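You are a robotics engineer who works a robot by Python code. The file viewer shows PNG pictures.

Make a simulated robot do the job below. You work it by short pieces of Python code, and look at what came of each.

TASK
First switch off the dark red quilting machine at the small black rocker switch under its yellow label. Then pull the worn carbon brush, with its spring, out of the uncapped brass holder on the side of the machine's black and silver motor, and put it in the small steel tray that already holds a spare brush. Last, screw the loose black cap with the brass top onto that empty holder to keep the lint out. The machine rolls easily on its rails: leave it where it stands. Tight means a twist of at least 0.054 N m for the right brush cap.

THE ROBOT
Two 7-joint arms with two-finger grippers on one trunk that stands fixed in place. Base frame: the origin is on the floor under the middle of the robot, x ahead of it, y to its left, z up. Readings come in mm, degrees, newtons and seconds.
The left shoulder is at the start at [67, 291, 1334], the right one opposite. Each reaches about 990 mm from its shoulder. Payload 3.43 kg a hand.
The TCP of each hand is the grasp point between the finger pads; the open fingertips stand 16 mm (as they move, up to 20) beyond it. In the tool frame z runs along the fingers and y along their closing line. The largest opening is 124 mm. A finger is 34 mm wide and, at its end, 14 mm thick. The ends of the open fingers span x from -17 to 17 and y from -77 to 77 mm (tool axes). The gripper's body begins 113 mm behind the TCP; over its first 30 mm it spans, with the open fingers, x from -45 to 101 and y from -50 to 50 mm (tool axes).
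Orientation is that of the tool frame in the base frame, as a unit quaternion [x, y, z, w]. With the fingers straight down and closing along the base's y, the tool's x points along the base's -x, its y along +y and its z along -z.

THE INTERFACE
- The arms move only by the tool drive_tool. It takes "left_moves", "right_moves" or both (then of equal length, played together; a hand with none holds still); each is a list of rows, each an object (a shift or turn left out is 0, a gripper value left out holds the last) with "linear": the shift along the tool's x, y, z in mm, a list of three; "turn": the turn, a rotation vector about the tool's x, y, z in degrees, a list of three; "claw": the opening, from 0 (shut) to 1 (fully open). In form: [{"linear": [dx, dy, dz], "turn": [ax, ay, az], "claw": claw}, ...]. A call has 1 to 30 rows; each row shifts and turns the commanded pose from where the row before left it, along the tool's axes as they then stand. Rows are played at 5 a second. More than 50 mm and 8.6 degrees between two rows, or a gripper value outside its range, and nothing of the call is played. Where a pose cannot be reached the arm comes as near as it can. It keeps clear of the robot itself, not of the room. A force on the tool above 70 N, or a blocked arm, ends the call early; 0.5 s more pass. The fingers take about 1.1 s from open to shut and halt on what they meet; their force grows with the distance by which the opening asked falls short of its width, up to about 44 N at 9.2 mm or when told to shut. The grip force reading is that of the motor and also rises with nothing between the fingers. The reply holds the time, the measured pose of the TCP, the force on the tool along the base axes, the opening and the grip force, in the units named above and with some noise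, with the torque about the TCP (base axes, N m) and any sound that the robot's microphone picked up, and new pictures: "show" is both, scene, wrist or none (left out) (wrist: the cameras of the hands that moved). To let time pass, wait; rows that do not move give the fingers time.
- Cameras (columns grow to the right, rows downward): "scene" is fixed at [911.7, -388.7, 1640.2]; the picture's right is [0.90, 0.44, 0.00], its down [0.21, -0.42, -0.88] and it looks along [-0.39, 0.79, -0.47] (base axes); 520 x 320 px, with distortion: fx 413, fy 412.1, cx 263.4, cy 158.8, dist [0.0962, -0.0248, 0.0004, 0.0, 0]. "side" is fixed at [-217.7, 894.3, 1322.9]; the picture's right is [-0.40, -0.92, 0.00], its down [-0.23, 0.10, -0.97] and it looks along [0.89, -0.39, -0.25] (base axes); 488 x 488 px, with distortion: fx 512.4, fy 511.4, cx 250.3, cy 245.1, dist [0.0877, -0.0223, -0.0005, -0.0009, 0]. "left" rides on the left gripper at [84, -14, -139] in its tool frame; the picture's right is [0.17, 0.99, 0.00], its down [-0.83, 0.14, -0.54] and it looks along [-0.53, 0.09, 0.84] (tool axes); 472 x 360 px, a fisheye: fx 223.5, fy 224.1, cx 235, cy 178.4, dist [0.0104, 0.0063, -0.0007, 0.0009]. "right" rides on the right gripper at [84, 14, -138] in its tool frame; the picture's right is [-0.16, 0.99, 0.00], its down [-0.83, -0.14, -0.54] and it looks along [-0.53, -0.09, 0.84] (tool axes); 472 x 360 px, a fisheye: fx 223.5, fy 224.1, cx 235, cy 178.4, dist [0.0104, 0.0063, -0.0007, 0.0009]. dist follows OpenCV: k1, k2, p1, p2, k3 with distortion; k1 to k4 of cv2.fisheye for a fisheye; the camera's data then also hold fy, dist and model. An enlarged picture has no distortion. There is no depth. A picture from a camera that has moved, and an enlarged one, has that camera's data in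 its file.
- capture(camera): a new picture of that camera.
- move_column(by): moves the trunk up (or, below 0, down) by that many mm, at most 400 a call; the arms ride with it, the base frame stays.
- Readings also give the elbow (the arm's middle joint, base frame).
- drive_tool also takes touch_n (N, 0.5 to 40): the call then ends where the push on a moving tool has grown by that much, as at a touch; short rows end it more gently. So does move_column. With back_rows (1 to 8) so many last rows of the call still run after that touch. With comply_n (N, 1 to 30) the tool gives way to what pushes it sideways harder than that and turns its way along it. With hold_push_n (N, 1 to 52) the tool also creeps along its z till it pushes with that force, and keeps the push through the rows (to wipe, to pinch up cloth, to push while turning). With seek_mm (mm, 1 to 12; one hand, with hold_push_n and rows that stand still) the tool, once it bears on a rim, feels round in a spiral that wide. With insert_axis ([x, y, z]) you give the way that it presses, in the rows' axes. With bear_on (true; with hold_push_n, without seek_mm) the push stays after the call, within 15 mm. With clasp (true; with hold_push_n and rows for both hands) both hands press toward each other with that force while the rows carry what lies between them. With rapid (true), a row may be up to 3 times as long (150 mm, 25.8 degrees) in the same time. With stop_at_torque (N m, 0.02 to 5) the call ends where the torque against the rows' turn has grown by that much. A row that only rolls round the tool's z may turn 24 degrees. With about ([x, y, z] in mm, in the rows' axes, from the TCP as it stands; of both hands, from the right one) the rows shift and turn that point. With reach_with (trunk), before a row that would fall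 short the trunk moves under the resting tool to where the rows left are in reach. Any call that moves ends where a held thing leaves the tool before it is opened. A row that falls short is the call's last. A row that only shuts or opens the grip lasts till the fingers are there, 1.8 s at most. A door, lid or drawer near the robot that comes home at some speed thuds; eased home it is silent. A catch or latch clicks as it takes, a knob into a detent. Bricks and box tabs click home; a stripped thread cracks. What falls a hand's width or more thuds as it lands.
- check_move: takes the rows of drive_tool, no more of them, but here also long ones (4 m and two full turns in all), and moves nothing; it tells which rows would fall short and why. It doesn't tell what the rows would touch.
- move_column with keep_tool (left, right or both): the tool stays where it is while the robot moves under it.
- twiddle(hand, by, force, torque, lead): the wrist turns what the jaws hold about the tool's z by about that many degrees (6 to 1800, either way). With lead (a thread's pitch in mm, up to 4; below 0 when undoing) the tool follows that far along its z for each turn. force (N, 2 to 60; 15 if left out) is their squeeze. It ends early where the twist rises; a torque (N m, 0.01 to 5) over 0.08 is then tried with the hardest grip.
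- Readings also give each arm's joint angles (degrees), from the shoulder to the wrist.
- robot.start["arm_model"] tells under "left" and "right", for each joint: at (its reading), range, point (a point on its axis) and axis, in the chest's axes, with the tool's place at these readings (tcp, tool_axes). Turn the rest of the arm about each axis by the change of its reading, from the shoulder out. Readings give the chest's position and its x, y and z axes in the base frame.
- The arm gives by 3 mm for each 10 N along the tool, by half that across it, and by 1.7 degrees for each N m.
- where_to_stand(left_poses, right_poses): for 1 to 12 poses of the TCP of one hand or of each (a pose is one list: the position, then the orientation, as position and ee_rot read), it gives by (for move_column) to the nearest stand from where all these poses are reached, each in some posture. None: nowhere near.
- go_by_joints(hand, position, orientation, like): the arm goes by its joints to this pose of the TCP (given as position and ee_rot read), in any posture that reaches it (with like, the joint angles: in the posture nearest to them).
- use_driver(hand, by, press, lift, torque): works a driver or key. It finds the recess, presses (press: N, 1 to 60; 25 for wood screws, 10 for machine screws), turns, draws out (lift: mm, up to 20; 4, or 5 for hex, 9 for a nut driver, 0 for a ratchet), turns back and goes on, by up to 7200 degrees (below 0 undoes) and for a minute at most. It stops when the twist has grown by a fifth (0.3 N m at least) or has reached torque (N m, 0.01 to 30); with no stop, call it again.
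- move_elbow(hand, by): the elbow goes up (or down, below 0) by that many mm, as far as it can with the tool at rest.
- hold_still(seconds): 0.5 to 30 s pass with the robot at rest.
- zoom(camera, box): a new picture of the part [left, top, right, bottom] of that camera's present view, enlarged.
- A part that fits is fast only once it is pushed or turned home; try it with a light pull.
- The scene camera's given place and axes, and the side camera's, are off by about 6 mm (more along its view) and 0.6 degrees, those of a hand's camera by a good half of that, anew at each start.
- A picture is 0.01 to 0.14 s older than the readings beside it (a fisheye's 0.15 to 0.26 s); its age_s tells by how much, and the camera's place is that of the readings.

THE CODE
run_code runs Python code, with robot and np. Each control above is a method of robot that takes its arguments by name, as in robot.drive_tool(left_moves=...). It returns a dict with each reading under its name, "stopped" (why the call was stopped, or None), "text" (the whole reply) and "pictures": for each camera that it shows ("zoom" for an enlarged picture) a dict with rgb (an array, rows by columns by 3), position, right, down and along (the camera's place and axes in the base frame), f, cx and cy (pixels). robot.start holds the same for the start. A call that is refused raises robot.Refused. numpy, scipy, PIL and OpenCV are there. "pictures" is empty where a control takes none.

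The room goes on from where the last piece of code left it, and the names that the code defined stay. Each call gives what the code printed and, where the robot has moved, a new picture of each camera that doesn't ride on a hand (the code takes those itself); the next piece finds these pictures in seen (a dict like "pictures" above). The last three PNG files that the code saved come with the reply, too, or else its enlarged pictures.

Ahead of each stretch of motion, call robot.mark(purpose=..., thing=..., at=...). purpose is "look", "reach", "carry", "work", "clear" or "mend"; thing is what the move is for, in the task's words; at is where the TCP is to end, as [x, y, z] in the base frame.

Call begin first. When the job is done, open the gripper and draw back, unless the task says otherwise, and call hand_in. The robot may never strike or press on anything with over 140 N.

Request:
begin()

```text
The code runs in /workdir/runs/start0.
time_s: 0.0
left_position: [345.8, 479.8, 1360.7]
left_ee_rot: [0.001, 1.0, 0.0, -0.001]
left_contact_force: [-0.5, -0.1, 0.8]
left_moment: [0.0, 0.0, 0.0]
left_finger_gap: 123.8
left_grasp_force: 0.1
left_joint angles: [32.3, 142.1, 13.2, 114.4, -83.0, 55.7, 120.5]
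left_elbow: [51.4, 523.4, 1642.3]
right_position: [354.0, 7.2, 1352.5]
right_ee_rot: [0.001, 1.0, 0.0, 0.0]
right_contact_force: [-1.1, 0.0, -0.1]
right_moment: [0.0, 0.0, 0.0]
right_finger_gap: 124.1
right_grasp_force: 0.1
right_joint angles: [169.6, 3.7, -91.6, 101.2, -77.9, 54.4, -167.1]
right_elbow: [287.1, -282.9, 1651.3]
trunk travel left (down, up): [-487.0, 104.0]
chest position: [48.7, -0.1, 1343.1]
chest axes: [[0.9125, -0.0004, -0.409], [0.0004, 1.0, 0.0], [0.409, -0.0002, 0.9125]]
at 0 s; pictures: scene, side
```

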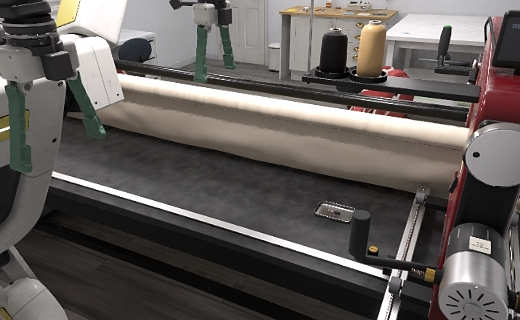

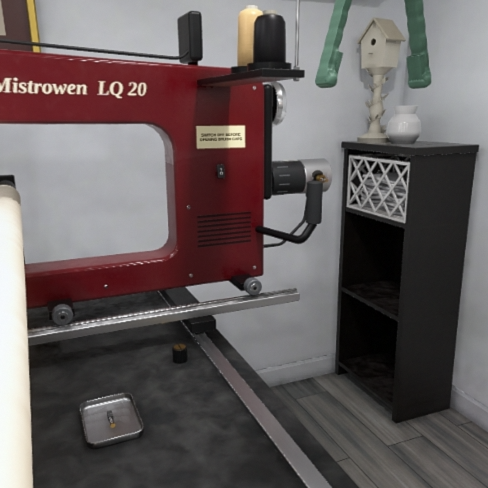

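```python
from PIL import Image
import json
print(robot.start.keys())
print(robot.start['arm_model'])
def save(p,name,scale=1):
    im=Image.fromarray(p['rgb'])
    if scale!=1: im=im.resize((int(im.width*scale),int(im.height*scale)),Image.LANCZOS)
    im.save(name)
Z={}
def zoom(cam,box,name):
    r=robot.zoom(camera=cam,box=box); p=r['pictures']['zoom']; Z[name]=p; save(p,name+'.png')
    print(name,p['rgb'].shape,{k:v for k,v in p.items() if k!='rgb'})
    return p
zoom('side',[260,135,350,225],'s_motor')
zoom('side',[180,115,270,205],'s_switch')
zoom('scene',[400,205,520,320],'c_motor')
```

```text
dict_keys(['stopped', 'text', 'time_s', 'left_position', 'left_ee_rot', 'left_contact_force', 'left_moment', 'left_finger_gap', 'left_grasp_force', 'left_joint angles', 'left_elbow', 'right_position', 'right_ee_rot', 'right_contact_force', 'right_moment', 'right_finger_gap', 'right_grasp_force', 'right_joint angles', 'right_elbow', 'trunk travel left (down, up)', 'chest position', 'chest axes', 'pictures', 'arm_model'])
{'left': {'at': [32.34, 142.06, 13.18, 114.36, -83.0, 55.69, 120.49], 'range': [[-66.0, 170.0], [-23.0, 147.0], [-147.0, 147.0], [2.0, 144.0], [-84.0, 84.0], [-115.0, 115.0], [-172.0, 172.0]], 'point': [[20.0, 216.0, 0.0], [20.0, 291.0, 0.0], [-28.7, 361.9, 76.9], [-118.4, 521.8, 276.9], [114.3, 422.6, 389.5], [163.5, 479.7, 361.9], [186.0, 479.7, 311.7]], 'axis': [[0.0, -1.0, 0.0], [0.8449, 0.0, 0.535], [0.4219, -0.6148, -0.6663], [0.5129, 0.7679, -0.3837], [0.076, -0.4858, -0.8707], [-0.7862, 0.5079, -0.352], [-0.4085, 0.0003, 0.9128]], 'slides': [False, False, False, False, False, False, False], 'tcp': [263.6, 479.6, 138.3], 'tool_axes': [[-0.9128, 0.0007, -0.4085], [0.0007, 1.0, 0.0], [0.4085, -0.0003, -0.9128]]}, 'right': {'at': [169.6, 3.71, -91.61,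 101.2, -77.85, 54.41, -167.07], 'range': [[-66.0, 170.0], [-23.0, 147.0], [-147.0, 147.0], [2.0, 144.0], [-84.0, 84.0], [-115.0, 115.0], [-172.0, 172.0]], 'point': [[20.0, -216.1, 0.0], [20.0, -291.0, 0.0], [40.8, -298.4, 113.3], [90.6, -283.8, 379.6], [97.5, -7.2, 374.2], [174.7, 7.4, 357.7], [197.2, 7.3, 307.5]], 'axis': [[0.0, -1.0, 0.0], [0.9836, 0.0, -0.1806], [0.1802, -0.0647, 0.9815], [-0.9828, 0.028, 0.1823], [0.1844, 0.1303, 0.9742], [-0.2034, 0.9748, -0.0918], [0.4096, -0.0005, -0.9123]], 'slides': [False, False, False, False, False, False, False], 'tcp': [275.0, 7.3, 134.2], 'tool_axes': [[-0.9123, 0.0005, -0.4096], [0.0007, 1.0, -0.0002], [0.4096, -0.0005, -0.9123]]}}
s_motor (488, 488, 3) {'position': array([-217.7,  894.3, 1322.9]), 'right': array([-0.4003, -0.9164,  0.    ]), 'down': array([-0.2315,  0.1011, -0.9676]), 'along': array([ 0.8867, -0.3873, -0.2526]), 'f': 2784.7, 'cx': -52.4, 'cy': 596.9, 'age_s': 0.131}
s_switch (488, 488, 3) {'position': array([-217.7,  894.3, 1322.9]), 'right': array([-0.4003, -0.9164,  0.    ]), 'down': array([-0.2315,  0.1011, -0.9676]), 'along': array([ 0.8867, -0.3873, -0.2526]), 'f': 2782.2, 'cx': 380.8, 'cy': 704.5, 'age_s': 0.131}
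c_motor (321, 520, 3) {'position': array([ 911.7, -388.7, 1640.2]), 'right': array([0.8958, 0.4445, 0.    ]), 'down': array([ 0.2071, -0.4173, -0.8849]), 'along': array([-0.3933,  0.7927, -0.4658]), 'f': 1171.5, 'cx': -218.8, 'cy': -127.0, 'age_s': 0.121}
at 0 s; pictures: s_motor.png, s_switch.png, c_motor.png
```

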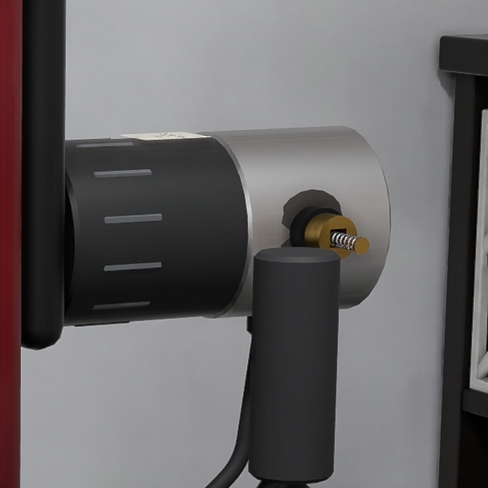

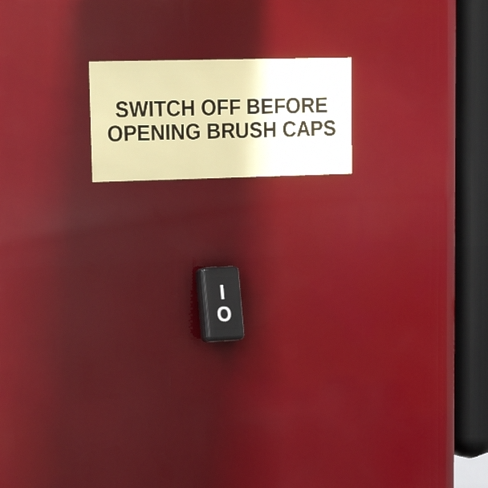

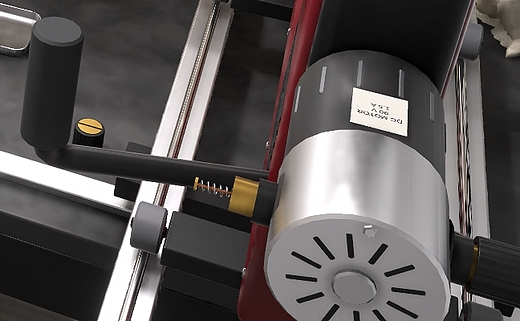

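```python
zoom('scene',[405,255,460,289],'c_brush')
zoom('side',[305,160,340,195],'s_brush')
zoom('side',[205,155,237,187],'s_sw2')
```

```text
c_brush (321, 520, 3) {'position': array([ 911.7, -388.7, 1640.2]), 'right': array([0.8958, 0.4445, 0.    ]), 'down': array([ 0.2071, -0.4173, -0.8849]), 'along': array([-0.3933,  0.7927, -0.4658]), 'f': 3918.1, 'cx': -1310.0, 'cy': -892.9, 'age_s': 0.121}
s_brush (488, 488, 3) {'position': array([-217.7,  894.3, 1322.9]), 'right': array([-0.4003, -0.9164,  0.    ]), 'down': array([-0.2315,  0.1011, -0.9676]), 'along': array([ 0.8867, -0.3873, -0.2526]), 'f': 7145.8, 'cx': -759.9, 'cy': 1185.4, 'age_s': 0.131}
s_sw2 (488, 488, 3) {'position': array([-217.7,  894.3, 1322.9]), 'right': array([-0.4003, -0.9164,  0.    ]), 'down': array([-0.2315,  0.1011, -0.9676]), 'along': array([ 0.8867, -0.3873, -0.2526]), 'f': 7816.9, 'cx': 689.8, 'cy': 1373.5, 'age_s': 0.131}
at 0 s; pictures: c_brush.png, s_brush.png, s_sw2.png
```

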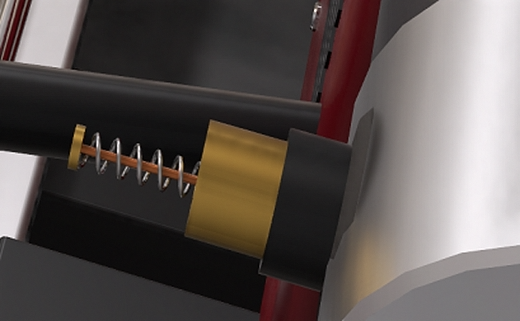

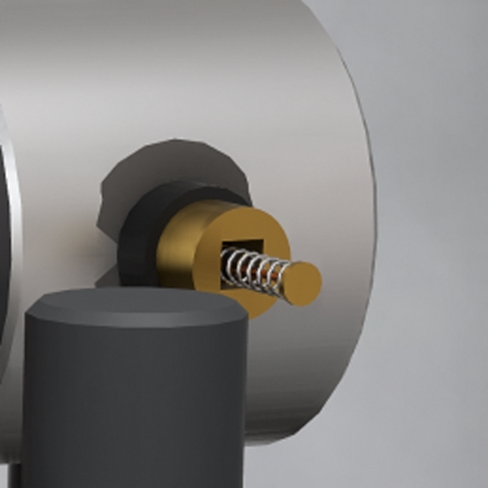

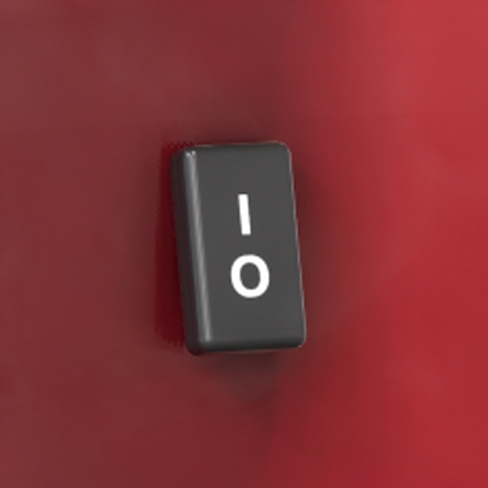

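```python
zoom('scene',[305,195,405,265],'c_tray')
zoom('side',[160,333,200,373],'s_cap')
zoom('side',[70,378,155,463],'s_tray')
```

```text
c_tray (321, 520, 3) {'position': array([ 911.7, -388.7, 1640.2]), 'right': array([0.8958, 0.4445, 0.    ]), 'down': array([ 0.2071, -0.4173, -0.8849]), 'along': array([-0.3933,  0.7927, -0.4658]), 'f': 1898.2, 'cx': -156.7, 'cy': -164.8, 'age_s': 0.121}
s_cap (488, 488, 3) {'position': array([-217.7,  894.3, 1322.9]), 'right': array([-0.4003, -0.9164,  0.    ]), 'down': array([-0.2315,  0.1011, -0.9676]), 'along': array([ 0.8867, -0.3873, -0.2526]), 'f': 6272.6, 'cx': 1099.1, 'cy': -1072.0, 'age_s': 0.131}
s_tray (488, 488, 3) {'position': array([-217.7,  894.3, 1322.9]), 'right': array([-0.4003, -0.9164,  0.    ]), 'down': array([-0.2315,  0.1011, -0.9676]), 'along': array([ 0.8867, -0.3873, -0.2526]), 'f': 2984.3, 'cx': 1033.1, 'cy': -763.1, 'age_s': 0.131}
at 0 s; pictures: c_tray.png, s_cap.png, s_tray.png
```

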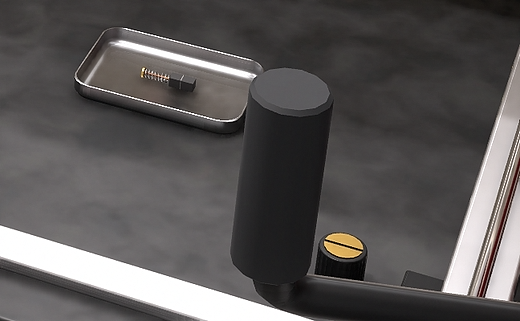

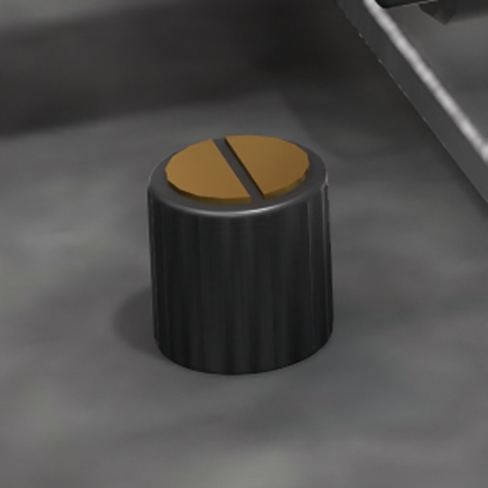

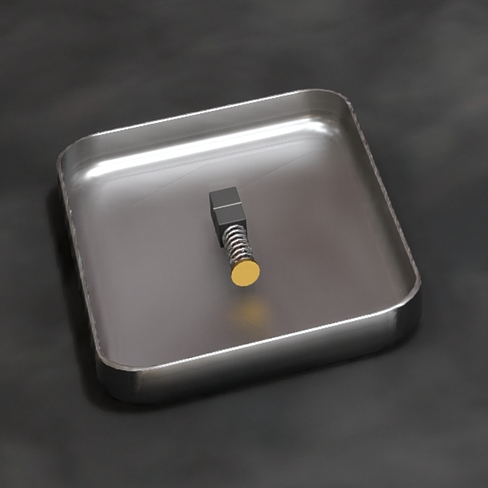

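```python
C={}
def cap(cam,name,scale=2):
    r=robot.capture(camera=cam); p=r['pictures'][cam]; C[name]=p; save(p,name+'.png',scale)
    print(name,p['rgb'].shape,{k:v for k,v in p.items() if k!='rgb'})
    return p
cap('left','l0');cap('right','r0');cap('scene','c0')
```

```text
l0 (360, 472, 3) {'position': array([ 262.6,  464.2, 1499.5]), 'right': array([-0.165 ,  0.9863,  0.0011]), 'down': array([0.8307, 0.1384, 0.5393]), 'along': array([ 0.5318,  0.0899, -0.8421]), 'f': 223.5, 'cx': 235.0, 'cy': 178.4, 'fy': 224.1, 'dist': array([ 0.0104,  0.0063, -0.0007,  0.0009]), 'model': 'fisheye', 'age_s': 0.245}
r0 (360, 472, 3) {'position': array([ 270.4,   20.9, 1490.8]), 'right': array([ 1.656e-01,  9.862e-01, -7.000e-04]), 'down': array([ 0.8299, -0.1389,  0.5404]), 'along': array([ 0.5328, -0.09  , -0.8415]), 'f': 223.5, 'cx': 235.0, 'cy': 178.4, 'fy': 224.1, 'dist': array([ 0.0104,  0.0063, -0.0007,  0.0009]), 'model': 'fisheye', 'age_s': 0.171}
c0 (320, 520, 3) {'position': array([ 911.7, -388.7, 1640.2]), 'right': array([0.8958, 0.4445, 0.    ]), 'down': array([ 0.2071, -0.4173, -0.8849]), 'along': array([-0.3933,  0.7927, -0.4658]), 'f': 413.0, 'cx': 263.4, 'cy': 158.8, 'fy': 412.1, 'dist': array([ 0.0962, -0.0248,  0.0004,  0.    ,  0.    ]), 'model': 'radial', 'age_s': 0.121}
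at 0 s; pictures: l0.png, r0.png, c0.png
```

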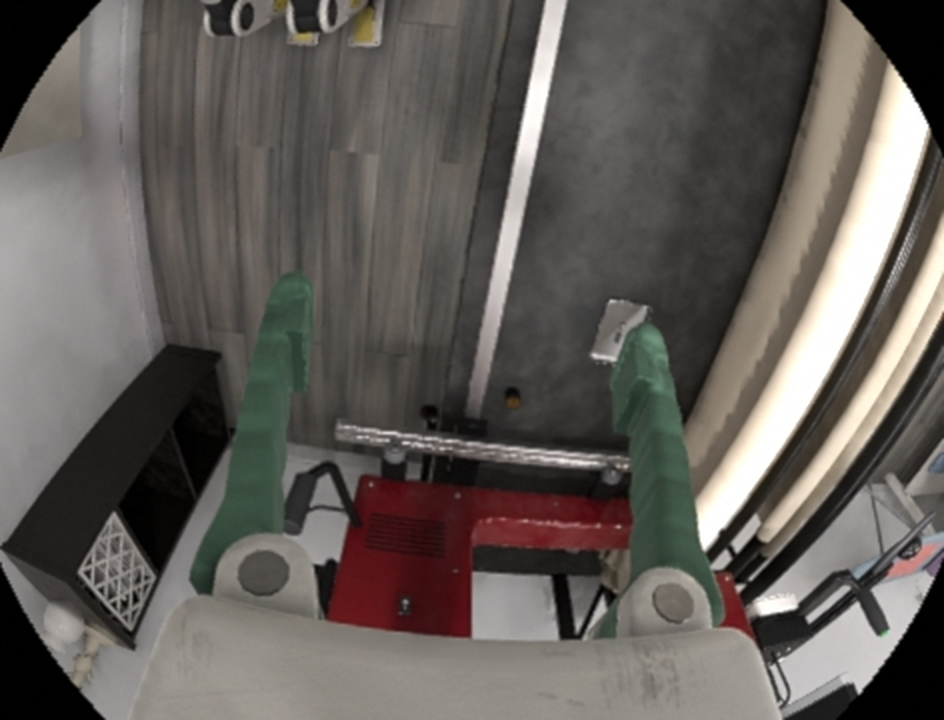

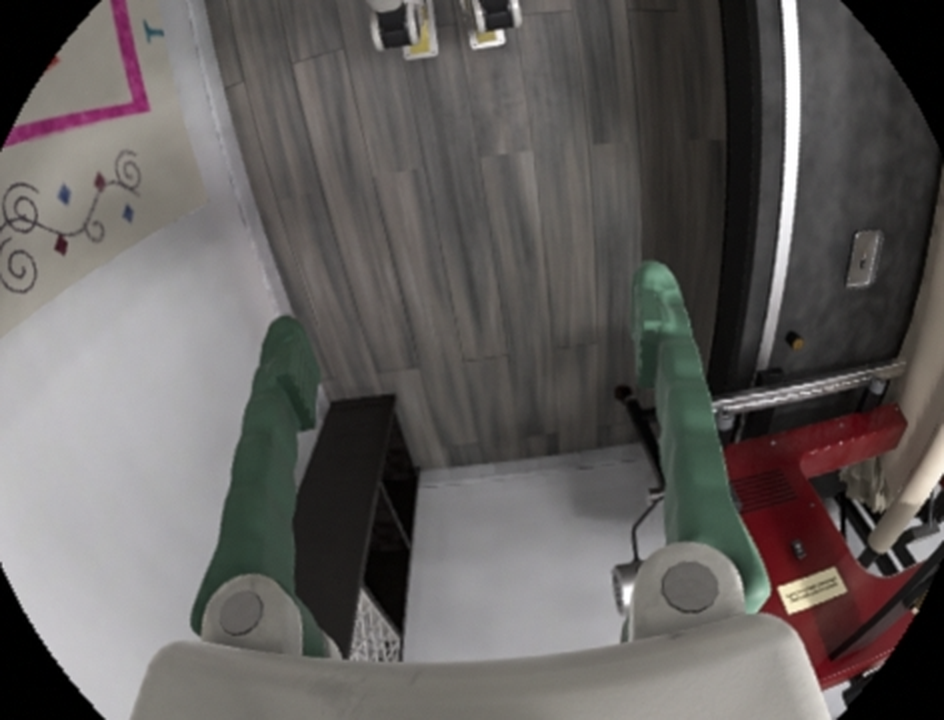

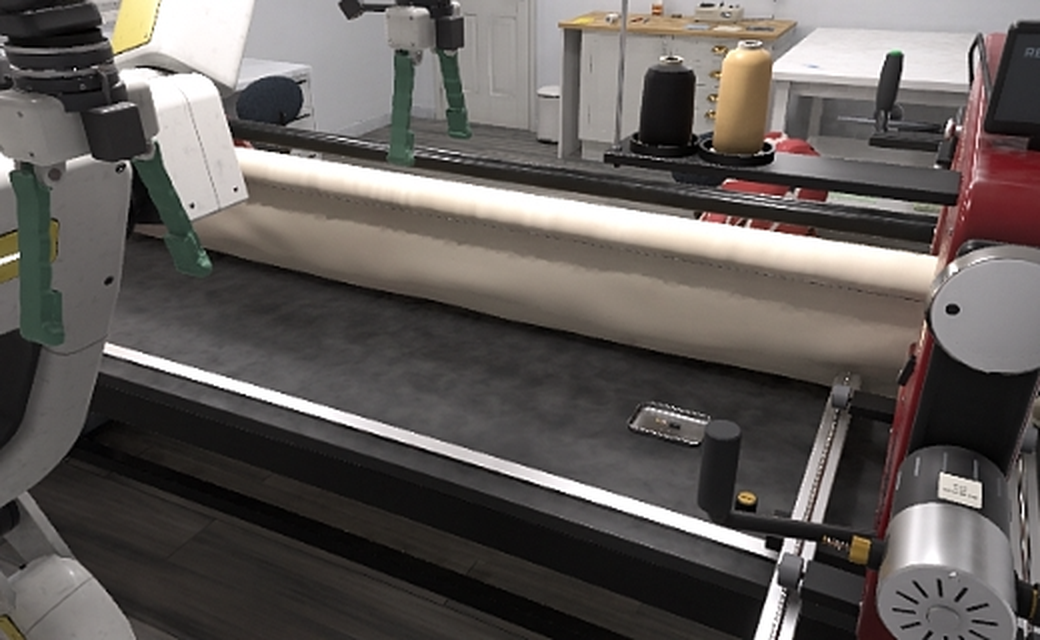

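```python
import cv2
from scipy.spatial.transform import Rotation as R
def ray(p,u,v):
    m=p.get('model',None)
    K=np.array([[p['f'],0,p['cx']],[0,p.get('fy',p['f']),p['cy']],[0,0,1.]])
    pt=np.array([[[u,v]]],float)
    if m=='fisheye': x,y=cv2.fisheye.undistortPoints(pt,K,np.array(p['dist'],float))[0,0]
    elif m=='radial': x,y=cv2.undistortPoints(pt,K,np.array(p['dist'],float))[0,0]
    else: x,y=(u-p['cx'])/p['f'],(v-p['cy'])/p['f']
    d=x*np.array(p['right'])+y*np.array(p['down'])+np.array(p['along'])
    return np.array(p['position'],float),d/np.linalg.norm(d)
def proj(p,X):
    d=np.array(X,float)-p['position']; c=np.array([d@p['right'],d@p['down'],d@p['along']])
    m=p.get('model',None)
    K=np.array([[p['f'],0,p['cx']],[0,p.get('fy',p['f']),p['cy']],[0,0,1.]])
    if m=='fisheye': return cv2.fisheye.projectPoints(c.reshape(1,1,3),np.zeros(3),np.zeros(3),K,np.array(p['dist'],float))[0][0,0]
    if m=='radial': return cv2.projectPoints(c.reshape(1,1,3),np.zeros(3),np.zeros(3),K,np.array(p['dist'],float))[0][0,0]
    return np.array([p['cx']+p['f']*c[0]/c[2],p['cy']+p['f']*c[1]/c[2]])
def tri(*rays):
    A=np.zeros((3,3));b=np.zeros(3)
    for o,d in rays:
        M=np.eye(3)-np.outer(d,d);A+=M;b+=M@o
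    X=np.linalg.solve(A,b)
    return X.round(1),[round(float(np.linalg.norm(np.cross(X-o,d))),1) for o,d in rays]
def onplane(r,ax,val):
    o,d=r; return (o+d*(val-o[ax])/d[ax]).round(1)
print('disc',tri(ray(Z['c_brush'],76,146),ray(Z['s_brush'],303,283)))
print('mouth',tri(ray(Z['c_brush'],197,177),ray(Z['s_brush'],242,264)))
print('cap top',tri(ray(Z['c_tray'],343,245),ray(Z['s_cap'],237,166)))
print('spare disc',tri(ray(Z['c_tray'],142,73),ray(Z['s_tray'],245,273)))
print('handle top',tri(ray(Z['c_tray'],291,89),ray(Z['s_brush'],135,298)))
zoom('right',[375,100,455,190],'r_cap')
zoom('left',[235,135,335,225],'l_cap')
zoom('right',[375,250,435,310],'r_sw')
```

```text
disc (array([ 896.9,  195.8, 1152.9]), [0.4, 0.4])
mouth (array([ 917.3,  196.2, 1153.8]), [0.6, 0.6])
cap top (array([773.5, 625.5, 830.1]), [2.4, 2.4])
spare disc (array([583.6, 794.9, 802.1]), [3.9, 3.9])
handle top (array([ 787.3,  295.1, 1167.7]), [1.8, 1.8])
r_cap (472, 472, 3) {'position': array([ 270.4,   20.9, 1490.8]), 'right': array([ 1.656e-01,  9.862e-01, -7.000e-04]), 'down': array([ 0.8299, -0.1389,  0.5404]), 'along': array([ 0.5328, -0.09  , -0.8415]), 'f': 565.3, 'cx': -407.0, 'cy': 370.3, 'age_s': 0.171}
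l_cap (472, 472, 3) {'position': array([ 262.6,  464.2, 1499.5]), 'right': array([-0.165 ,  0.9863,  0.0011]), 'down': array([0.8307, 0.1384, 0.5393]), 'along': array([ 0.5318,  0.0899, -0.8421]), 'f': 971.3, 'cx': -0.2, 'cy': 228.0, 'age_s': 0.245}
r_sw (472, 472, 3) {'position': array([ 270.4,   20.9, 1490.8]), 'right': array([ 1.656e-01,  9.862e-01, -7.000e-04]), 'down': array([ 0.8299, -0.1389,  0.5404]), 'along': array([ 0.5328, -0.09  , -0.8415]), 'f': 666.3, 'cx': -498.8, 'cy': -209.8, 'age_s': 0.171}
at 0 s; pictures: r_cap.png, l_cap.png, r_sw.png
```

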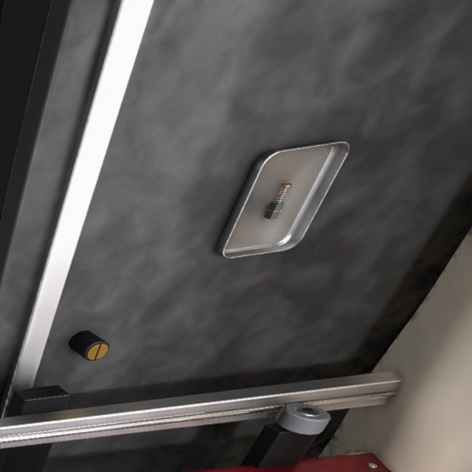

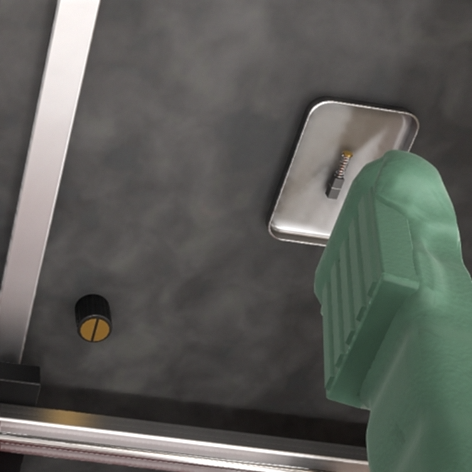

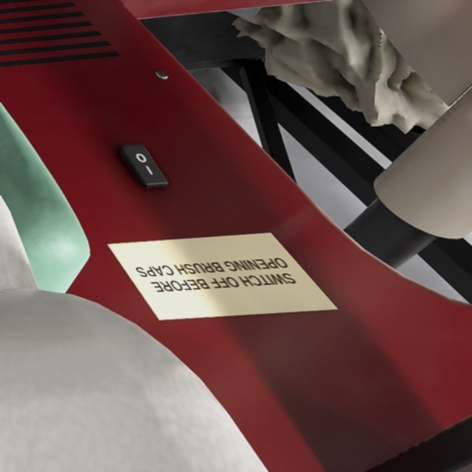

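```python
print('cap top',tri(ray(Z['c_tray'],343,245),ray(Z['s_cap'],237,166),ray(Z['l_cap'],95,330),ray(Z['r_cap'],98,351)))
print('cap top LR',tri(ray(Z['l_cap'],95,330),ray(Z['r_cap'],98,351)))
print('spare disc',tri(ray(Z['c_tray'],142,73),ray(Z['s_tray'],245,273),ray(Z['l_cap'],347,154),ray(Z['r_cap'],287,185)))
print('O',tri(ray(Z['s_sw2'],250,276),ray(Z['r_sw'],141.5,158)))
print('I',tri(ray(Z['s_sw2'],244,214),ray(Z['r_sw'],149,171)))
print('label',tri(ray(Z['s_switch'],89,61),ray(Z['r_sw'],338,309)),tri(ray(Z['s_switch'],352,57),ray(Z['r_sw'],159,320)),tri(ray(Z['s_switch'],352,174),ray(Z['r_sw'],108,244)),tri(ray(Z['s_switch'],92,182),ray(Z['r_sw'],270,233)))
zoom('scene',[430,160,490,200],'c_sw')
zoom('left',[185,285,220,320],'l_sw')
zoom('side',[170,0,350,180],'s_top')
```

```text
cap top (array([772.3, 630. , 830.8]), [5.5, 3.1, 5.6, 2.0])
cap top LR (array([776.4, 636.1, 826.7]), [2.1, 2.1])
spare disc (array([582.2, 799.2, 805. ]), [8.3, 2.1, 4.6, 4.2])
O (array([ 928.7,  468.1, 1180.2]), [0.6, 0.6])
I (array([ 931.6,  467.9, 1189.5]), [0.6, 0.6])
label (array([ 940. ,  523.3, 1288.1]), [0.9, 0.9]) (array([ 939.3,  402.4, 1288.4]), [1.0, 1.0]) (array([ 938.7,  402.9, 1237.9]), [0.8, 0.8]) (array([ 940.6,  523.2, 1237.7]), [0.8, 0.8])
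c_sw (321, 520, 3) {'position': array([ 911.7, -388.7, 1640.2]), 'right': array([0.8958, 0.4445, 0.    ]), 'down': array([ 0.2071, -0.4173, -0.8849]), 'along': array([-0.3933,  0.7927, -0.4658]), 'f': 3352.6, 'cx': -1302.7, 'cy': -9.2, 'age_s': 0.121}
l_sw (472, 472, 3) {'position': array([ 262.6,  464.2, 1499.5]), 'right': array([-0.165 ,  0.9863,  0.0011]), 'down': array([0.8307, 0.1384, 0.5393]), 'along': array([ 0.5318,  0.0899, -0.8421]), 'f': 1760.8, 'cx': 530.6, 'cy': -869.9, 'age_s': 0.245}
s_top (488, 488, 3) {'position': array([-217.7,  894.3, 1322.9]), 'right': array([-0.4003, -0.9164,  0.    ]), 'down': array([-0.2315,  0.1011, -0.9676]), 'along': array([ 0.8867, -0.3873, -0.2526]), 'f': 1394.9, 'cx': 217.6, 'cy': 660.3, 'age_s': 0.131}
at 0 s; pictures: c_sw.png, l_sw.png, s_top.png
```

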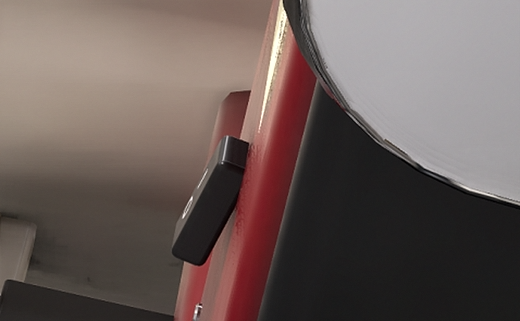

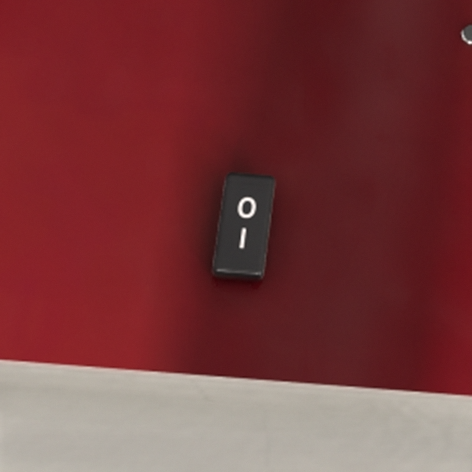

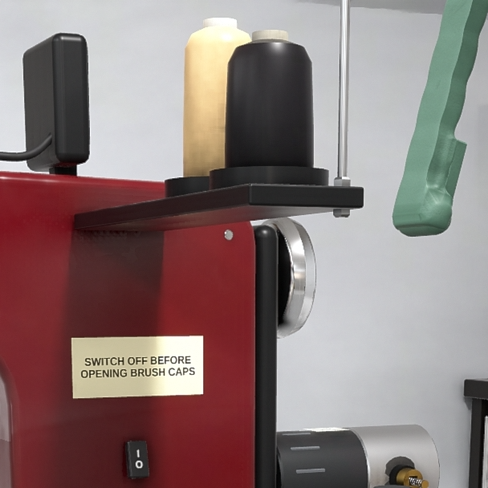

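```python
print('O',tri(ray(Z['s_sw2'],250,276),ray(Z['r_sw'],141.5,158),ray(Z['l_sw'],247,208),ray(Z['c_sw'],188,208)))
print('I',tri(ray(Z['s_sw2'],244,214),ray(Z['r_sw'],149,171),ray(Z['l_sw'],242.5,238),ray(Z['c_sw'],203.5,177)))
print('corner low -y',tri(ray(Z['s_sw2'],304,346),ray(Z['l_sw'],227,174),ray(Z['c_sw'],173,253)))
print('corner up -y',tri(ray(Z['s_sw2'],290,148),ray(Z['l_sw'],214,270),ray(Z['c_sw'],220,163)))
print('corner low +y',tri(ray(Z['s_sw2'],203,350),ray(Z['l_sw'],275,178)))
zoom('scene',[290,0,490,125],'c_shelf')
zoom('side',[230,150,350,270],'s_handle')
zoom('scene',[470,0,520,80],'c_disp')
```

```text
O (array([ 929. ,  469.7, 1178.5]), [2.7, 1.3, 4.4, 4.1])
I (array([ 931.1,  469.6, 1188.1]), [2.4, 1.9, 4.3, 3.6])
corner low -y (array([ 927.2,  462. , 1168. ]), [2.5, 3.7, 3.5])
corner up -y (array([ 932.8,  461.9, 1197.6]), [3.0, 3.8, 3.8])
corner low +y (array([ 918.7,  481.3, 1172.3]), [1.8, 1.8])
c_shelf (321, 520, 3) {'position': array([ 911.7, -388.7, 1640.2]), 'right': array([0.8958, 0.4445, 0.    ]), 'down': array([ 0.2071, -0.4173, -0.8849]), 'along': array([-0.3933,  0.7927, -0.4658]), 'f': 1069.0, 'cx': -60.0, 'cy': 406.4, 'age_s': 0.121}
s_handle (488, 488, 3) {'position': array([-217.7,  894.3, 1322.9]), 'right': array([-0.4003, -0.9164,  0.    ]), 'down': array([-0.2315,  0.1011, -0.9676]), 'along': array([ 0.8867, -0.3873, -0.2526]), 'f': 2085.2, 'cx': 83.0, 'cy': 386.4, 'age_s': 0.131}
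c_disp (321, 520, 3) {'position': array([ 911.7, -388.7, 1640.2]), 'right': array([0.8958, 0.4445, 0.    ]), 'down': array([ 0.2071, -0.4173, -0.8849]), 'along': array([-0.3933,  0.7927, -0.4658]), 'f': 1704.0, 'cx': -554.4, 'cy': 636.3, 'age_s': 0.121}
at 0 s; pictures: c_shelf.png, s_handle.png, c_disp.png
```

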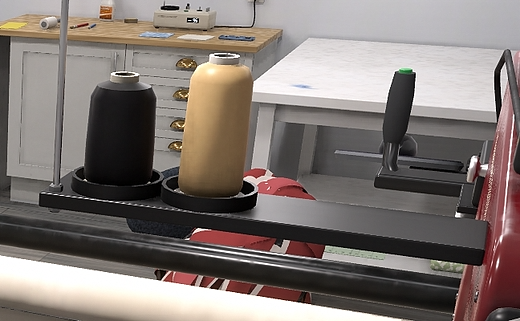

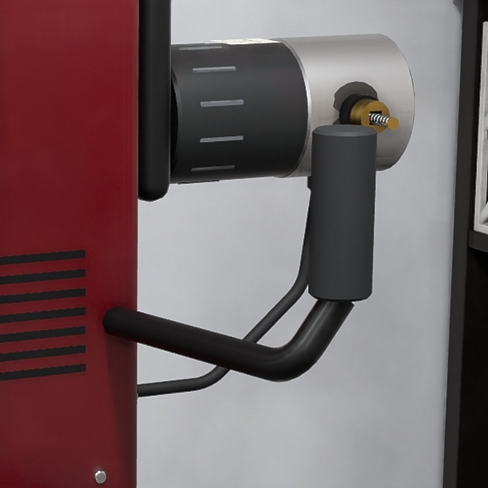

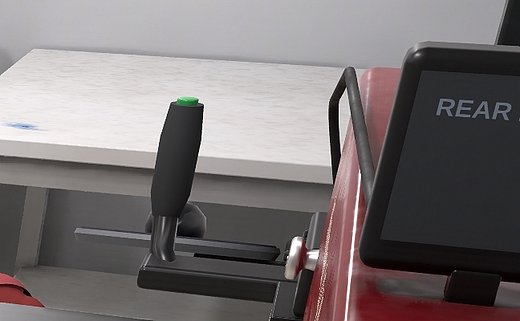

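```python
print('shelf end -y top',tri(ray(Z['c_shelf'],39,194),ray(Z['s_top'],364,187)))
print('post',tri(ray(Z['c_shelf'],56,186),ray(Z['s_top'],343,179)))
print('black spool',tri(ray(Z['c_shelf'],125,74),ray(Z['s_top'],270,30)))
print('yel spool',tri(ray(Z['c_shelf'],224,55),ray(Z['s_top'],220,19)))
print('shelf at machine +y',onplane(ray(Z['s_top'],75,214),0,940),onplane(ray(Z['s_top'],75,229),0,940))
print('shelf at machine -y',onplane(ray(Z['c_shelf'],483,264),0,940),onplane(ray(Z['c_shelf'],485,249),0,940))
print('handle bottom',tri(ray(Z['c_tray'],270,265),ray(Z['s_handle'],340,294)))
print('handle root',onplane(ray(Z['s_handle'],112,321),0,940))
for n,(u,v) in dict(a=(70,145),b=(340,95),c=(418,298),d=(112,367)).items(): print('tray',n,onplane(ray(Z['s_tray'],u,v),2,814))
print('cap base side',onplane(ray(Z['s_cap'],243,340),2,802))
s=robot.start['pictures']['side']; c=robot.start['pictures']['scene']
zoom('side',[0,270,320,488],'s_table')
zoom('scene',[470,260,520,320],'c_othercap')
zoom('side',[0,130,120,330],'s_roll')
```

```text
shelf end -y top (array([ 597. ,  435.3, 1384.9]), [5.2, 5.2])
post (array([ 608.1,  444.7, 1390.5]), [4.9, 4.9])
black spool (array([ 648.5,  479. , 1480.7]), [6.0, 6.0])
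yel spool (array([ 726. ,  479.9, 1500.5]), [5.2, 5.2])
shelf at machine +y [ 940.   517.6 1388.8] [ 940.   517.9 1376.9]
shelf at machine -y [ 940.   501.8 1351.8] [ 940.   540.8 1351.6]
handle bottom (array([ 788.8,  293.5, 1072.7]), [1.7, 1.7])
handle root [ 940.   368.9 1033.3]
tray a [661.8 837.7 814. ]
tray b [657.7 754.9 814. ]
tray c [538.8 755.7 814. ]
tray d [540.8 839.9 814. ]
cap base side [767.  629.1 802. ]
s_table (488, 488, 3) {'position': array([-217.7,  894.3, 1322.9]), 'right': array([-0.4003, -0.9164,  0.    ]), 'down': array([-0.2315,  0.1011, -0.9676]), 'along': array([ 0.8867, -0.3873, -0.2526]), 'f': 794.2, 'cx': 380.0, 'cy': 105.4, 'age_s': 0.131}
c_othercap (321, 520, 3) {'position': array([ 911.7, -388.7, 1640.2]), 'right': array([0.8958, 0.4445, 0.    ]), 'down': array([ 0.2071, -0.4173, -0.8849]), 'along': array([-0.3933,  0.7927, -0.4658]), 'f': 2265.8, 'cx': -908.7, 'cy': -536.7, 'age_s': 0.121}
s_roll (488, 488, 3) {'position': array([-217.7,  894.3, 1322.9]), 'right': array([-0.4003, -0.9164,  0.    ]), 'down': array([-0.2315,  0.1011, -0.9676]), 'along': array([ 0.8867, -0.3873, -0.2526]), 'f': 1259.2, 'cx': 606.5, 'cy': 280.4, 'age_s': 0.131}
at 0 s; pictures: s_table.png, c_othercap.png, s_roll.png
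```

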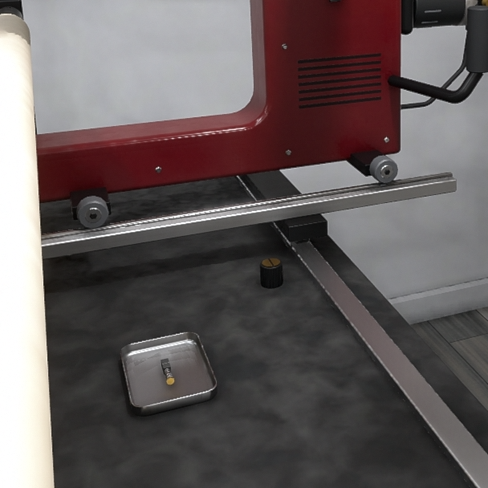

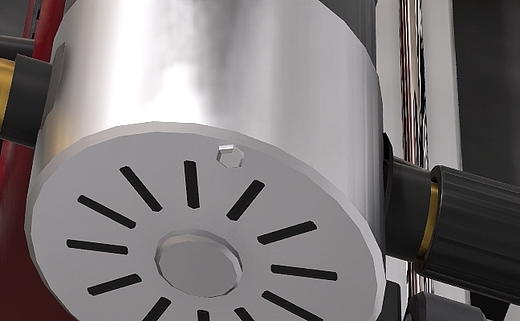

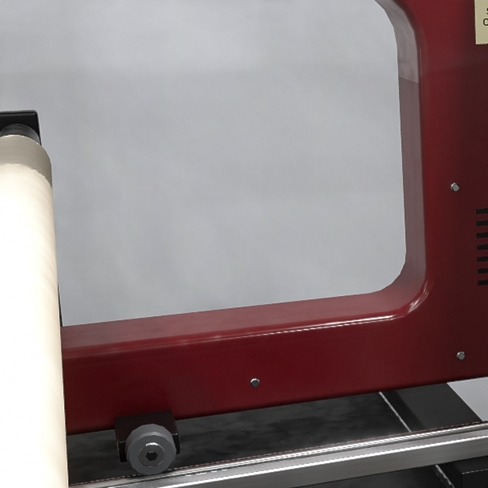

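```python
def Rm(z,y):
    z=np.array(z,float);z/=np.linalg.norm(z);y=np.array(y,float);y-=z*(y@z);y/=np.linalg.norm(y)
    return R.from_matrix(np.c_[np.cross(y,z),y,z])
RD=Rm([0,0,-1],[0,1,0]); RF=Rm([1,0,0],[0,1,0])
def P(p,r): return [float(a) for a in p]+[float(a) for a in r.as_quat()]
for n,ps in dict(sw=[P([910,470,1172],RF)],br=[P([905,196,1153],RF),P([820,196,1153],RF)],cap=[P([772,630,822],RD),P([772,630,900],RD)],tray=[P([600,780,840],RD)],
   all=[P([910,470,1172],RF),P([905,196,1153],RF),P([820,196,1153],RF),P([772,630,822],RD),P([772,630,900],RD),P([600,780,840],RD)]).items():
    print(n,robot.where_to_stand(left_poses=ps)['text'])
print('R br',robot.where_to_stand(right_poses=[P([905,196,1153],RF),P([820,196,1153],RF)])['text'])
S=dict(robot.start)
def pose(h='left'): return np.array(S[h+'_position'],float),R.from_quat(S[h+'_ee_rot'])
def row(p0,r0,p1,r1,claw=None):
    d={'linear':[float(a) for a in r0.inv().apply(np.array(p1)-p0)],'turn':[float(a) for a in (r0.inv()*r1).as_rotvec(degrees=True)]}
    if claw is not None: d['claw']=float(claw)
    return d
p0,r0=pose()
r=robot.check_move(left_moves=[row(p0,r0,[700,470,1172],RF),row(np.array([700,470,1172]),RF,[910,470,1172],RF)])
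print(r)
```

```text
sw by: -200.0
br by: -100.0
cap by: None
tray by: -300.0
all by: None
R br by: None
{'stopped': None, 'text': 'every row is in reach', 'every row is in reach': '', 'pictures': {}}
at 0 s; pictures: scene, side
```

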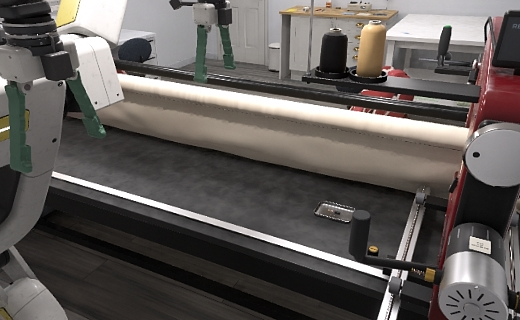

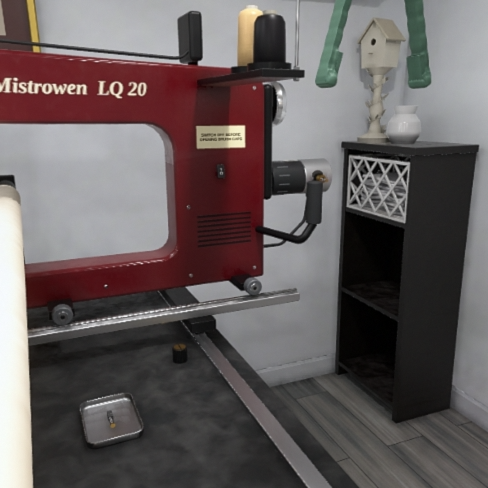

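```python
import time
def tiltR(tilt,az,yaw=None):
    # tool z leans from straight down toward azimuth az; closing line horizontal, across the lean
    z=np.array([np.sin(np.radians(tilt))*np.cos(np.radians(az)),np.sin(np.radians(tilt))*np.sin(np.radians(az)),-np.cos(np.radians(tilt))])
    a=az if yaw is None else yaw
    return Rm(z,[-np.sin(np.radians(a)),np.cos(np.radians(a)),0])
t=time.time()
for tilt in [0,3,6,10,15,20,30]:
    print(tilt,[robot.where_to_stand(left_poses=[P([772,630,822],tiltR(tilt,25,yaw))])['text'] for yaw in [25,115,-65]])
print(time.time()-t)
for d in [20,40,60,100]:
    print(d,robot.where_to_stand(left_poses=[P([772-d*.9,630-d*.43,822],tiltR(0,25))])['text'])
print('right',robot.where_to_stand(right_poses=[P([772,630,822],tiltR(45,50))])['text'])
```

```text
0 ['by: None', 'by: None', 'by: None']
3 ['by: -400.0', 'by: -400.0', 'by: -400.0']
6 ['by: -400.0', 'by: -400.0', 'by: -400.0']
10 ['by: -400.0', 'by: -400.0', 'by: -400.0']
15 ['by: -400.0', 'by: -400.0', 'by: -400.0']
20 ['by: -400.0', 'by: -400.0', 'by: -400.0']
30 ['by: -400.0', 'by: -400.0', 'by: -400.0']
2.723513126373291
20 by: -400.0
40 by: -400.0
60 by: -400.0
100 by: -400.0
right by: None
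at 0 s; pictures: scene, side
```

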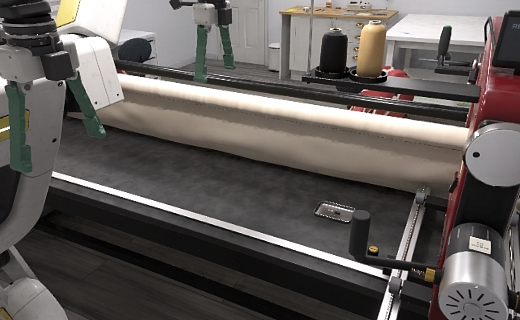

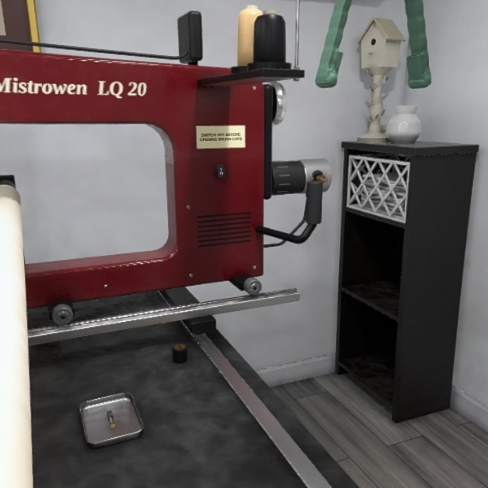

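```python
zoom('side',[305,30,365,90],'s_fing')
zoom('scene',[0,90,120,180],'c_fing')
zoom('left',[100,120,200,220],'l_fing')
```

```text
s_fing (488, 488, 3) {'position': array([-217.7,  894.3, 1322.9]), 'right': array([-0.4003, -0.9164,  0.    ]), 'down': array([-0.2315,  0.1011, -0.9676]), 'along': array([ 0.8867, -0.3873, -0.2526]), 'f': 4201.7, 'cx': -442.2, 'cy': 1743.5, 'age_s': 0.131}
c_fing (321, 520, 3) {'position': array([ 911.7, -388.7, 1640.2]), 'right': array([0.8958, 0.4445, 0.    ]), 'down': array([ 0.2071, -0.4173, -0.8849]), 'along': array([-0.3933,  0.7927, -0.4658]), 'f': 1488.7, 'cx': 938.5, 'cy': 245.3, 'age_s': 0.121}
l_fing (472, 472, 3) {'position': array([ 262.6,  464.2, 1499.5]), 'right': array([-0.165 ,  0.9863,  0.0011]), 'down': array([0.8307, 0.1384, 0.5393]), 'along': array([ 0.5318,  0.0899, -0.8421]), 'f': 864.7, 'cx': 608.5, 'cy': 275.0, 'age_s': 0.245}
at 0 s; pictures: s_fing.png, c_fing.png, l_fing.png
```

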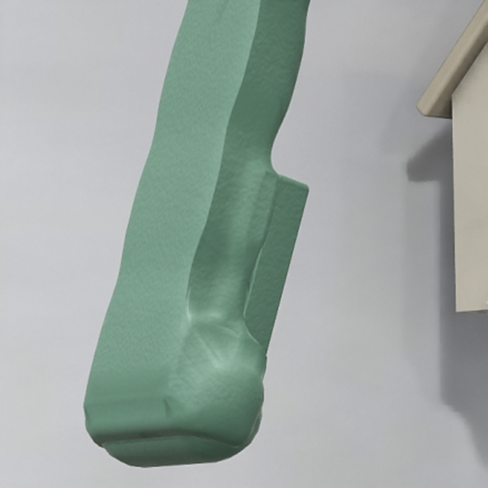

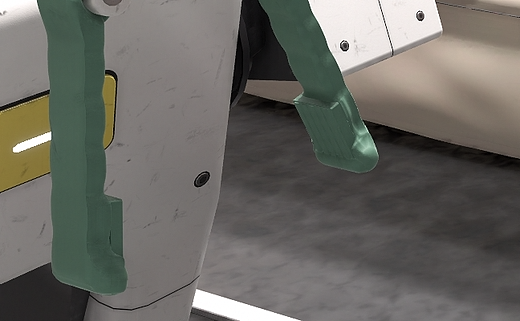

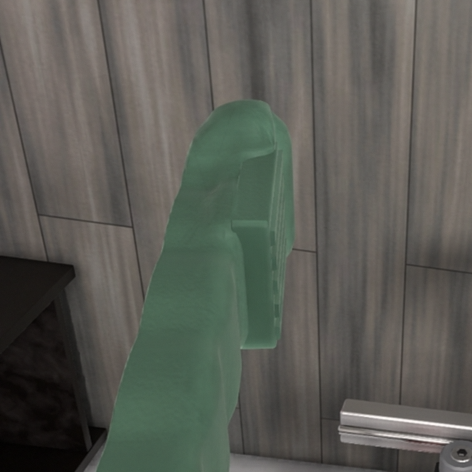

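```python
AM=robot.start['arm_model']
def fk(q,h='left',chest=None):
    m=AM[h]; cp,ca=chest if chest is not None else (np.array(S['chest position']),np.array(S['chest axes']))
    Rc=np.array(ca).T; T=np.eye(3); t=np.zeros(3); pts=[]
    for i in range(7):
        a=np.array(m['axis'][i]);a=a/np.linalg.norm(a);p=np.array(m['point'][i])
        pts.append(cp+Rc@(T@p+t))
        Ri=R.from_rotvec(a*np.radians(q[i]-m['at'][i])).as_matrix()
        t=T@(p-Ri@p)+t; T=T@Ri
    return cp+Rc@(T@np.array(m['tcp'])+t),R.from_matrix(Rc@T@np.array(m['tool_axes']).T),np.array(pts)
p,r,pts=fk(S['left_joint angles']);print(p,r.as_quat(),pts.round(0))
from scipy.optimize import least_squares
def ik(p,r,q0,h='left',chest=None,w=0.02):
    lo,hi=np.array(AM[h]['range']).T; q0=np.clip(np.array(q0,float),lo+.01,hi-.01)
    def f(q):
        pp,rr,_=fk(q,h,chest); return np.r_[pp-p,5*(rr*r.inv()).as_rotvec(degrees=True),w*(q-q0)]
    s=least_squares(f,q0,bounds=(lo,hi),max_nfev=60); return s.x,np.linalg.norm(s.fun[:6])
from scipy.spatial.transform import Slerp
for dz in [-200]:
    ch=(np.array(S['chest position'])+[0,0,dz],np.array(S['chest axes']))
    q=np.array(S['left_joint angles']);p0,r0=pose();p0=p0+[0,0,dz]
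    sl=Slerp([0,1],R.concatenate([r0,RF]))
    for s_ in np.linspace(0,1,11):
        p=p0+(np.array([900,470,1165])-p0)*s_
        q,e=ik(p,sl(min(1,s_/0.8)),q,chest=ch);pts=fk(q,chest=ch)[2]
        print(p.round(0),q.round(0),round(e,1),pts[3].round(0),pts[4].round(0))
```

```text
[ 345.8470768   479.20993242 1361.32362493] [ 7.40837121e-04  9.99999337e-01  2.56809447e-04 -8.43843729e-04] [[  67.  216. 1335.]
 [  67.  291. 1335.]
 [  54.  362. 1425.]
 [  54.  521. 1644.]
 [ 313.  422. 1652.]
 [ 346.  479. 1606.]
 [ 346.  479. 1551.]]
[ 346.  480. 1161.] [ 32. 142.  13. 114. -83.  56. 120.] 0.0 [  54.  522. 1444.] [ 313.  423. 1451.]
[ 401.  479. 1161.] [ 32. 137.  17. 115. -76.  46. 129.] 0.0 [  56.  548. 1423.] [ 307.  434. 1449.]
[ 457.  478. 1162.] [ 32. 132.  19. 116. -69.  35. 135.] 0.0 [  63.  570. 1402.] [ 308.  445. 1436.]
[ 512.  477. 1162.] [ 29. 128.  20. 117. -62.  23. 139.] 0.0 [  74.  588. 1381.] [ 316.  457. 1415.]
[ 567.  476. 1162.] [ 26. 124.  21. 118. -55.   9. 140.] 0.0 [  91.  603. 1360.] [ 332.  468. 1385.]
[ 623.  475. 1163.] [ 19. 121.  21. 118. -45.  -5. 138.] 0.0 [ 114.  615. 1340.] [ 356.  480. 1348.]
[ 678.  474. 1163.] [ 10. 119.  22. 116. -32. -18. 132.] 0.0 [ 144.  621. 1319.] [ 388.  493. 1302.]
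[ 734.  473. 1164.] [ -2. 119.  24. 111. -12. -28. 123.] 0.0 [ 182.  620. 1302.] [ 428.  505. 1246.]
[ 789.  472. 1164.] [-17. 124.  25. 103.  12. -34. 114.] 0.0 [ 237.  603. 1286.] [ 478.  513. 1182.]
[ 845.  471. 1165.] [-24. 131.  29.  91.  12. -30. 119.] 0.0 [ 282.  573. 1288.] [ 530.  506. 1185.]
[ 900.  470. 1165.] [-32. 137.  32.  78.  11. -25. 124.] 0.0 [ 325.  539. 1278.] [ 583.  499. 1185.]
at 0 s; pictures: none, as the robot has not moved
```

```python
def upd(r,show=True,h='left'):
    global S
    for k,v in r.items():
        if k not in('pictures','text'): S[k]=v
    if show:
        print('t',S['time_s'],'stopped:',r['stopped']); 
        for k in ['position','ee_rot','contact_force','moment','finger_gap','grasp_force','joint angles','elbow']: print('  ',k,S[h+'_'+k],end=';')
        print()
        ex=[l for l in r['text'].split('\n') if not l.startswith(('left_','right_','time_s','chest','trunk'))]
        if ex: print('  ',ex)
    return r
def path(wps,start=None,step=40,astep=7.5,ramp=3,claw0=None,blend=0.35):
    """wps: list of (pos, Rotation, claw or None); corners are rounded; returns rows and poses"""
    p0,r0=start if start is not None else pose()
    c0=claw0 if claw0 is not None else min(1,S['left_finger_gap']/124)
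    Ps=[p0]+[np.array(w[0],float) for w in wps]; Rs=[r0]+[w[1] for w in wps]; Cs=[c0]
    usec=any(len(w)>2 and w[2] is not None for w in wps)
    for w in wps: Cs.append(w[2] if len(w)>2 and w[2] is not None else Cs[-1])
    Q=[Rs[0].as_quat()]
    for r in Rs[1:]:
        q=r.as_quat(); Q.append(q if q@Q[-1]>=0 else -q)
    V=[np.r_[p,q,c] for p,q,c in zip(Ps,Q,Cs)]
    D=[];cur=V[0];u=np.linspace(0,1,60)[:,None]
    for i in range(1,len(V)):
        if i<len(V)-1:
            a=V[i]+(V[i-1]-V[i])*blend;b=V[i]+(V[i+1]-V[i])*blend
            D.append(cur+(a-cur)*u);D.append((1-u)**2*a+2*u*(1-u)*V[i]+u**2*b);cur=b
        else: D.append(cur+(V[i]-cur)*u)
    D=np.vstack(D);RR=R.from_quat(D[:,3:7])
    ds=np.maximum(np.linalg.norm(np.diff(D[:,:3],axis=0),axis=1)/step,np.degrees((RR[:-1].inv()*RR[1:]).magnitude())/astep)+1e-9
    s=np.r_[0,np.cumsum(ds)];n=1
    while True:
        w=np.array([min(1,(i+1)/(ramp+.5),(n-i)/(ramp+.5)) for i in range(n)])
        if w.sum()>=s[-1]: break
        n+=1
    ss=np.cumsum(w)/w.sum()*s[-1]
    E=np.array([np.interp(ss,s,D[:,k]) for k in range(8)]).T
    rows=[];poses=[];pp,rp=p0,r0
    for e in E:
        rr=R.from_quat(e[3:7]);rows.append(row(pp,rp,e[:3],rr,np.clip(e[7],0,1) if usec else None));pp,rp=e[:3],rr;poses.append((pp,rp))
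    return rows,poses
robot.mark(purpose='reach',thing='small black rocker switch',at=[905,470,1162])
r=upd(robot.move_column(by=-200)); print(r['text'])
rows,ps=path([([770,470,1162],RF,0.0)])
print(len(rows),robot.check_move(left_moves=rows)['text'])
```

```text
t 3.0 stopped: None
   position [345.0, 480.3, 1161.4];   ee_rot [0.0, 1.0, 0.0, -0.001];   contact_force [-0.3, 0.6, -0.8];   moment [0.02, 0.05, -0.02];   finger_gap 123.8;   grasp_force 0.0;   joint angles [51.4, 141.4, 10.5, 120.1, -83.7, 56.8, 121.1];   elbow [55.0, 526.0, 1442.6];
   ['the right hand was carried 28.0 mm aside']
time_s: 3.0
left_position: [345.0, 480.3, 1161.4]
left_ee_rot: [0.0, 1.0, 0.0, -0.001]
left_contact_force: [-0.3, 0.6, -0.8]
left_moment: [0.02, 0.05, -0.02]
left_finger_gap: 123.8
left_grasp_force: 0.0
left_joint angles: [51.4, 141.4, 10.5, 120.1, -83.7, 56.8, 121.1]
left_elbow: [55.0, 526.0, 1442.6]
right_position: [381.8, 7.1, 1113.9]
right_ee_rot: [0.001, 0.997, -0.001, -0.077]
right_contact_force: [0.3, -0.1, 0.3]
right_moment: [0.0, 0.0, -0.01]
right_finger_gap: 124.1
right_grasp_force: 0.0
right_joint angles: [169.5, 3.6, -86.2, 101.3, -83.8, 52.3, -167.3]
right_elbow: [385.4, -284.9, 1403.3]
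trunk travel left (down, up): [-287.0, 304.0]
chest position: [88.6, 0.3, 1150.2]
chest axes: [[0.807, 0.0, -0.5906], [0.0, 1.0, 0.0], [0.5906, 0.0, 0.807]]
the right hand was carried 28.0 mm aside
15 every row is in reach
at 3 s; pictures: scene, side
```

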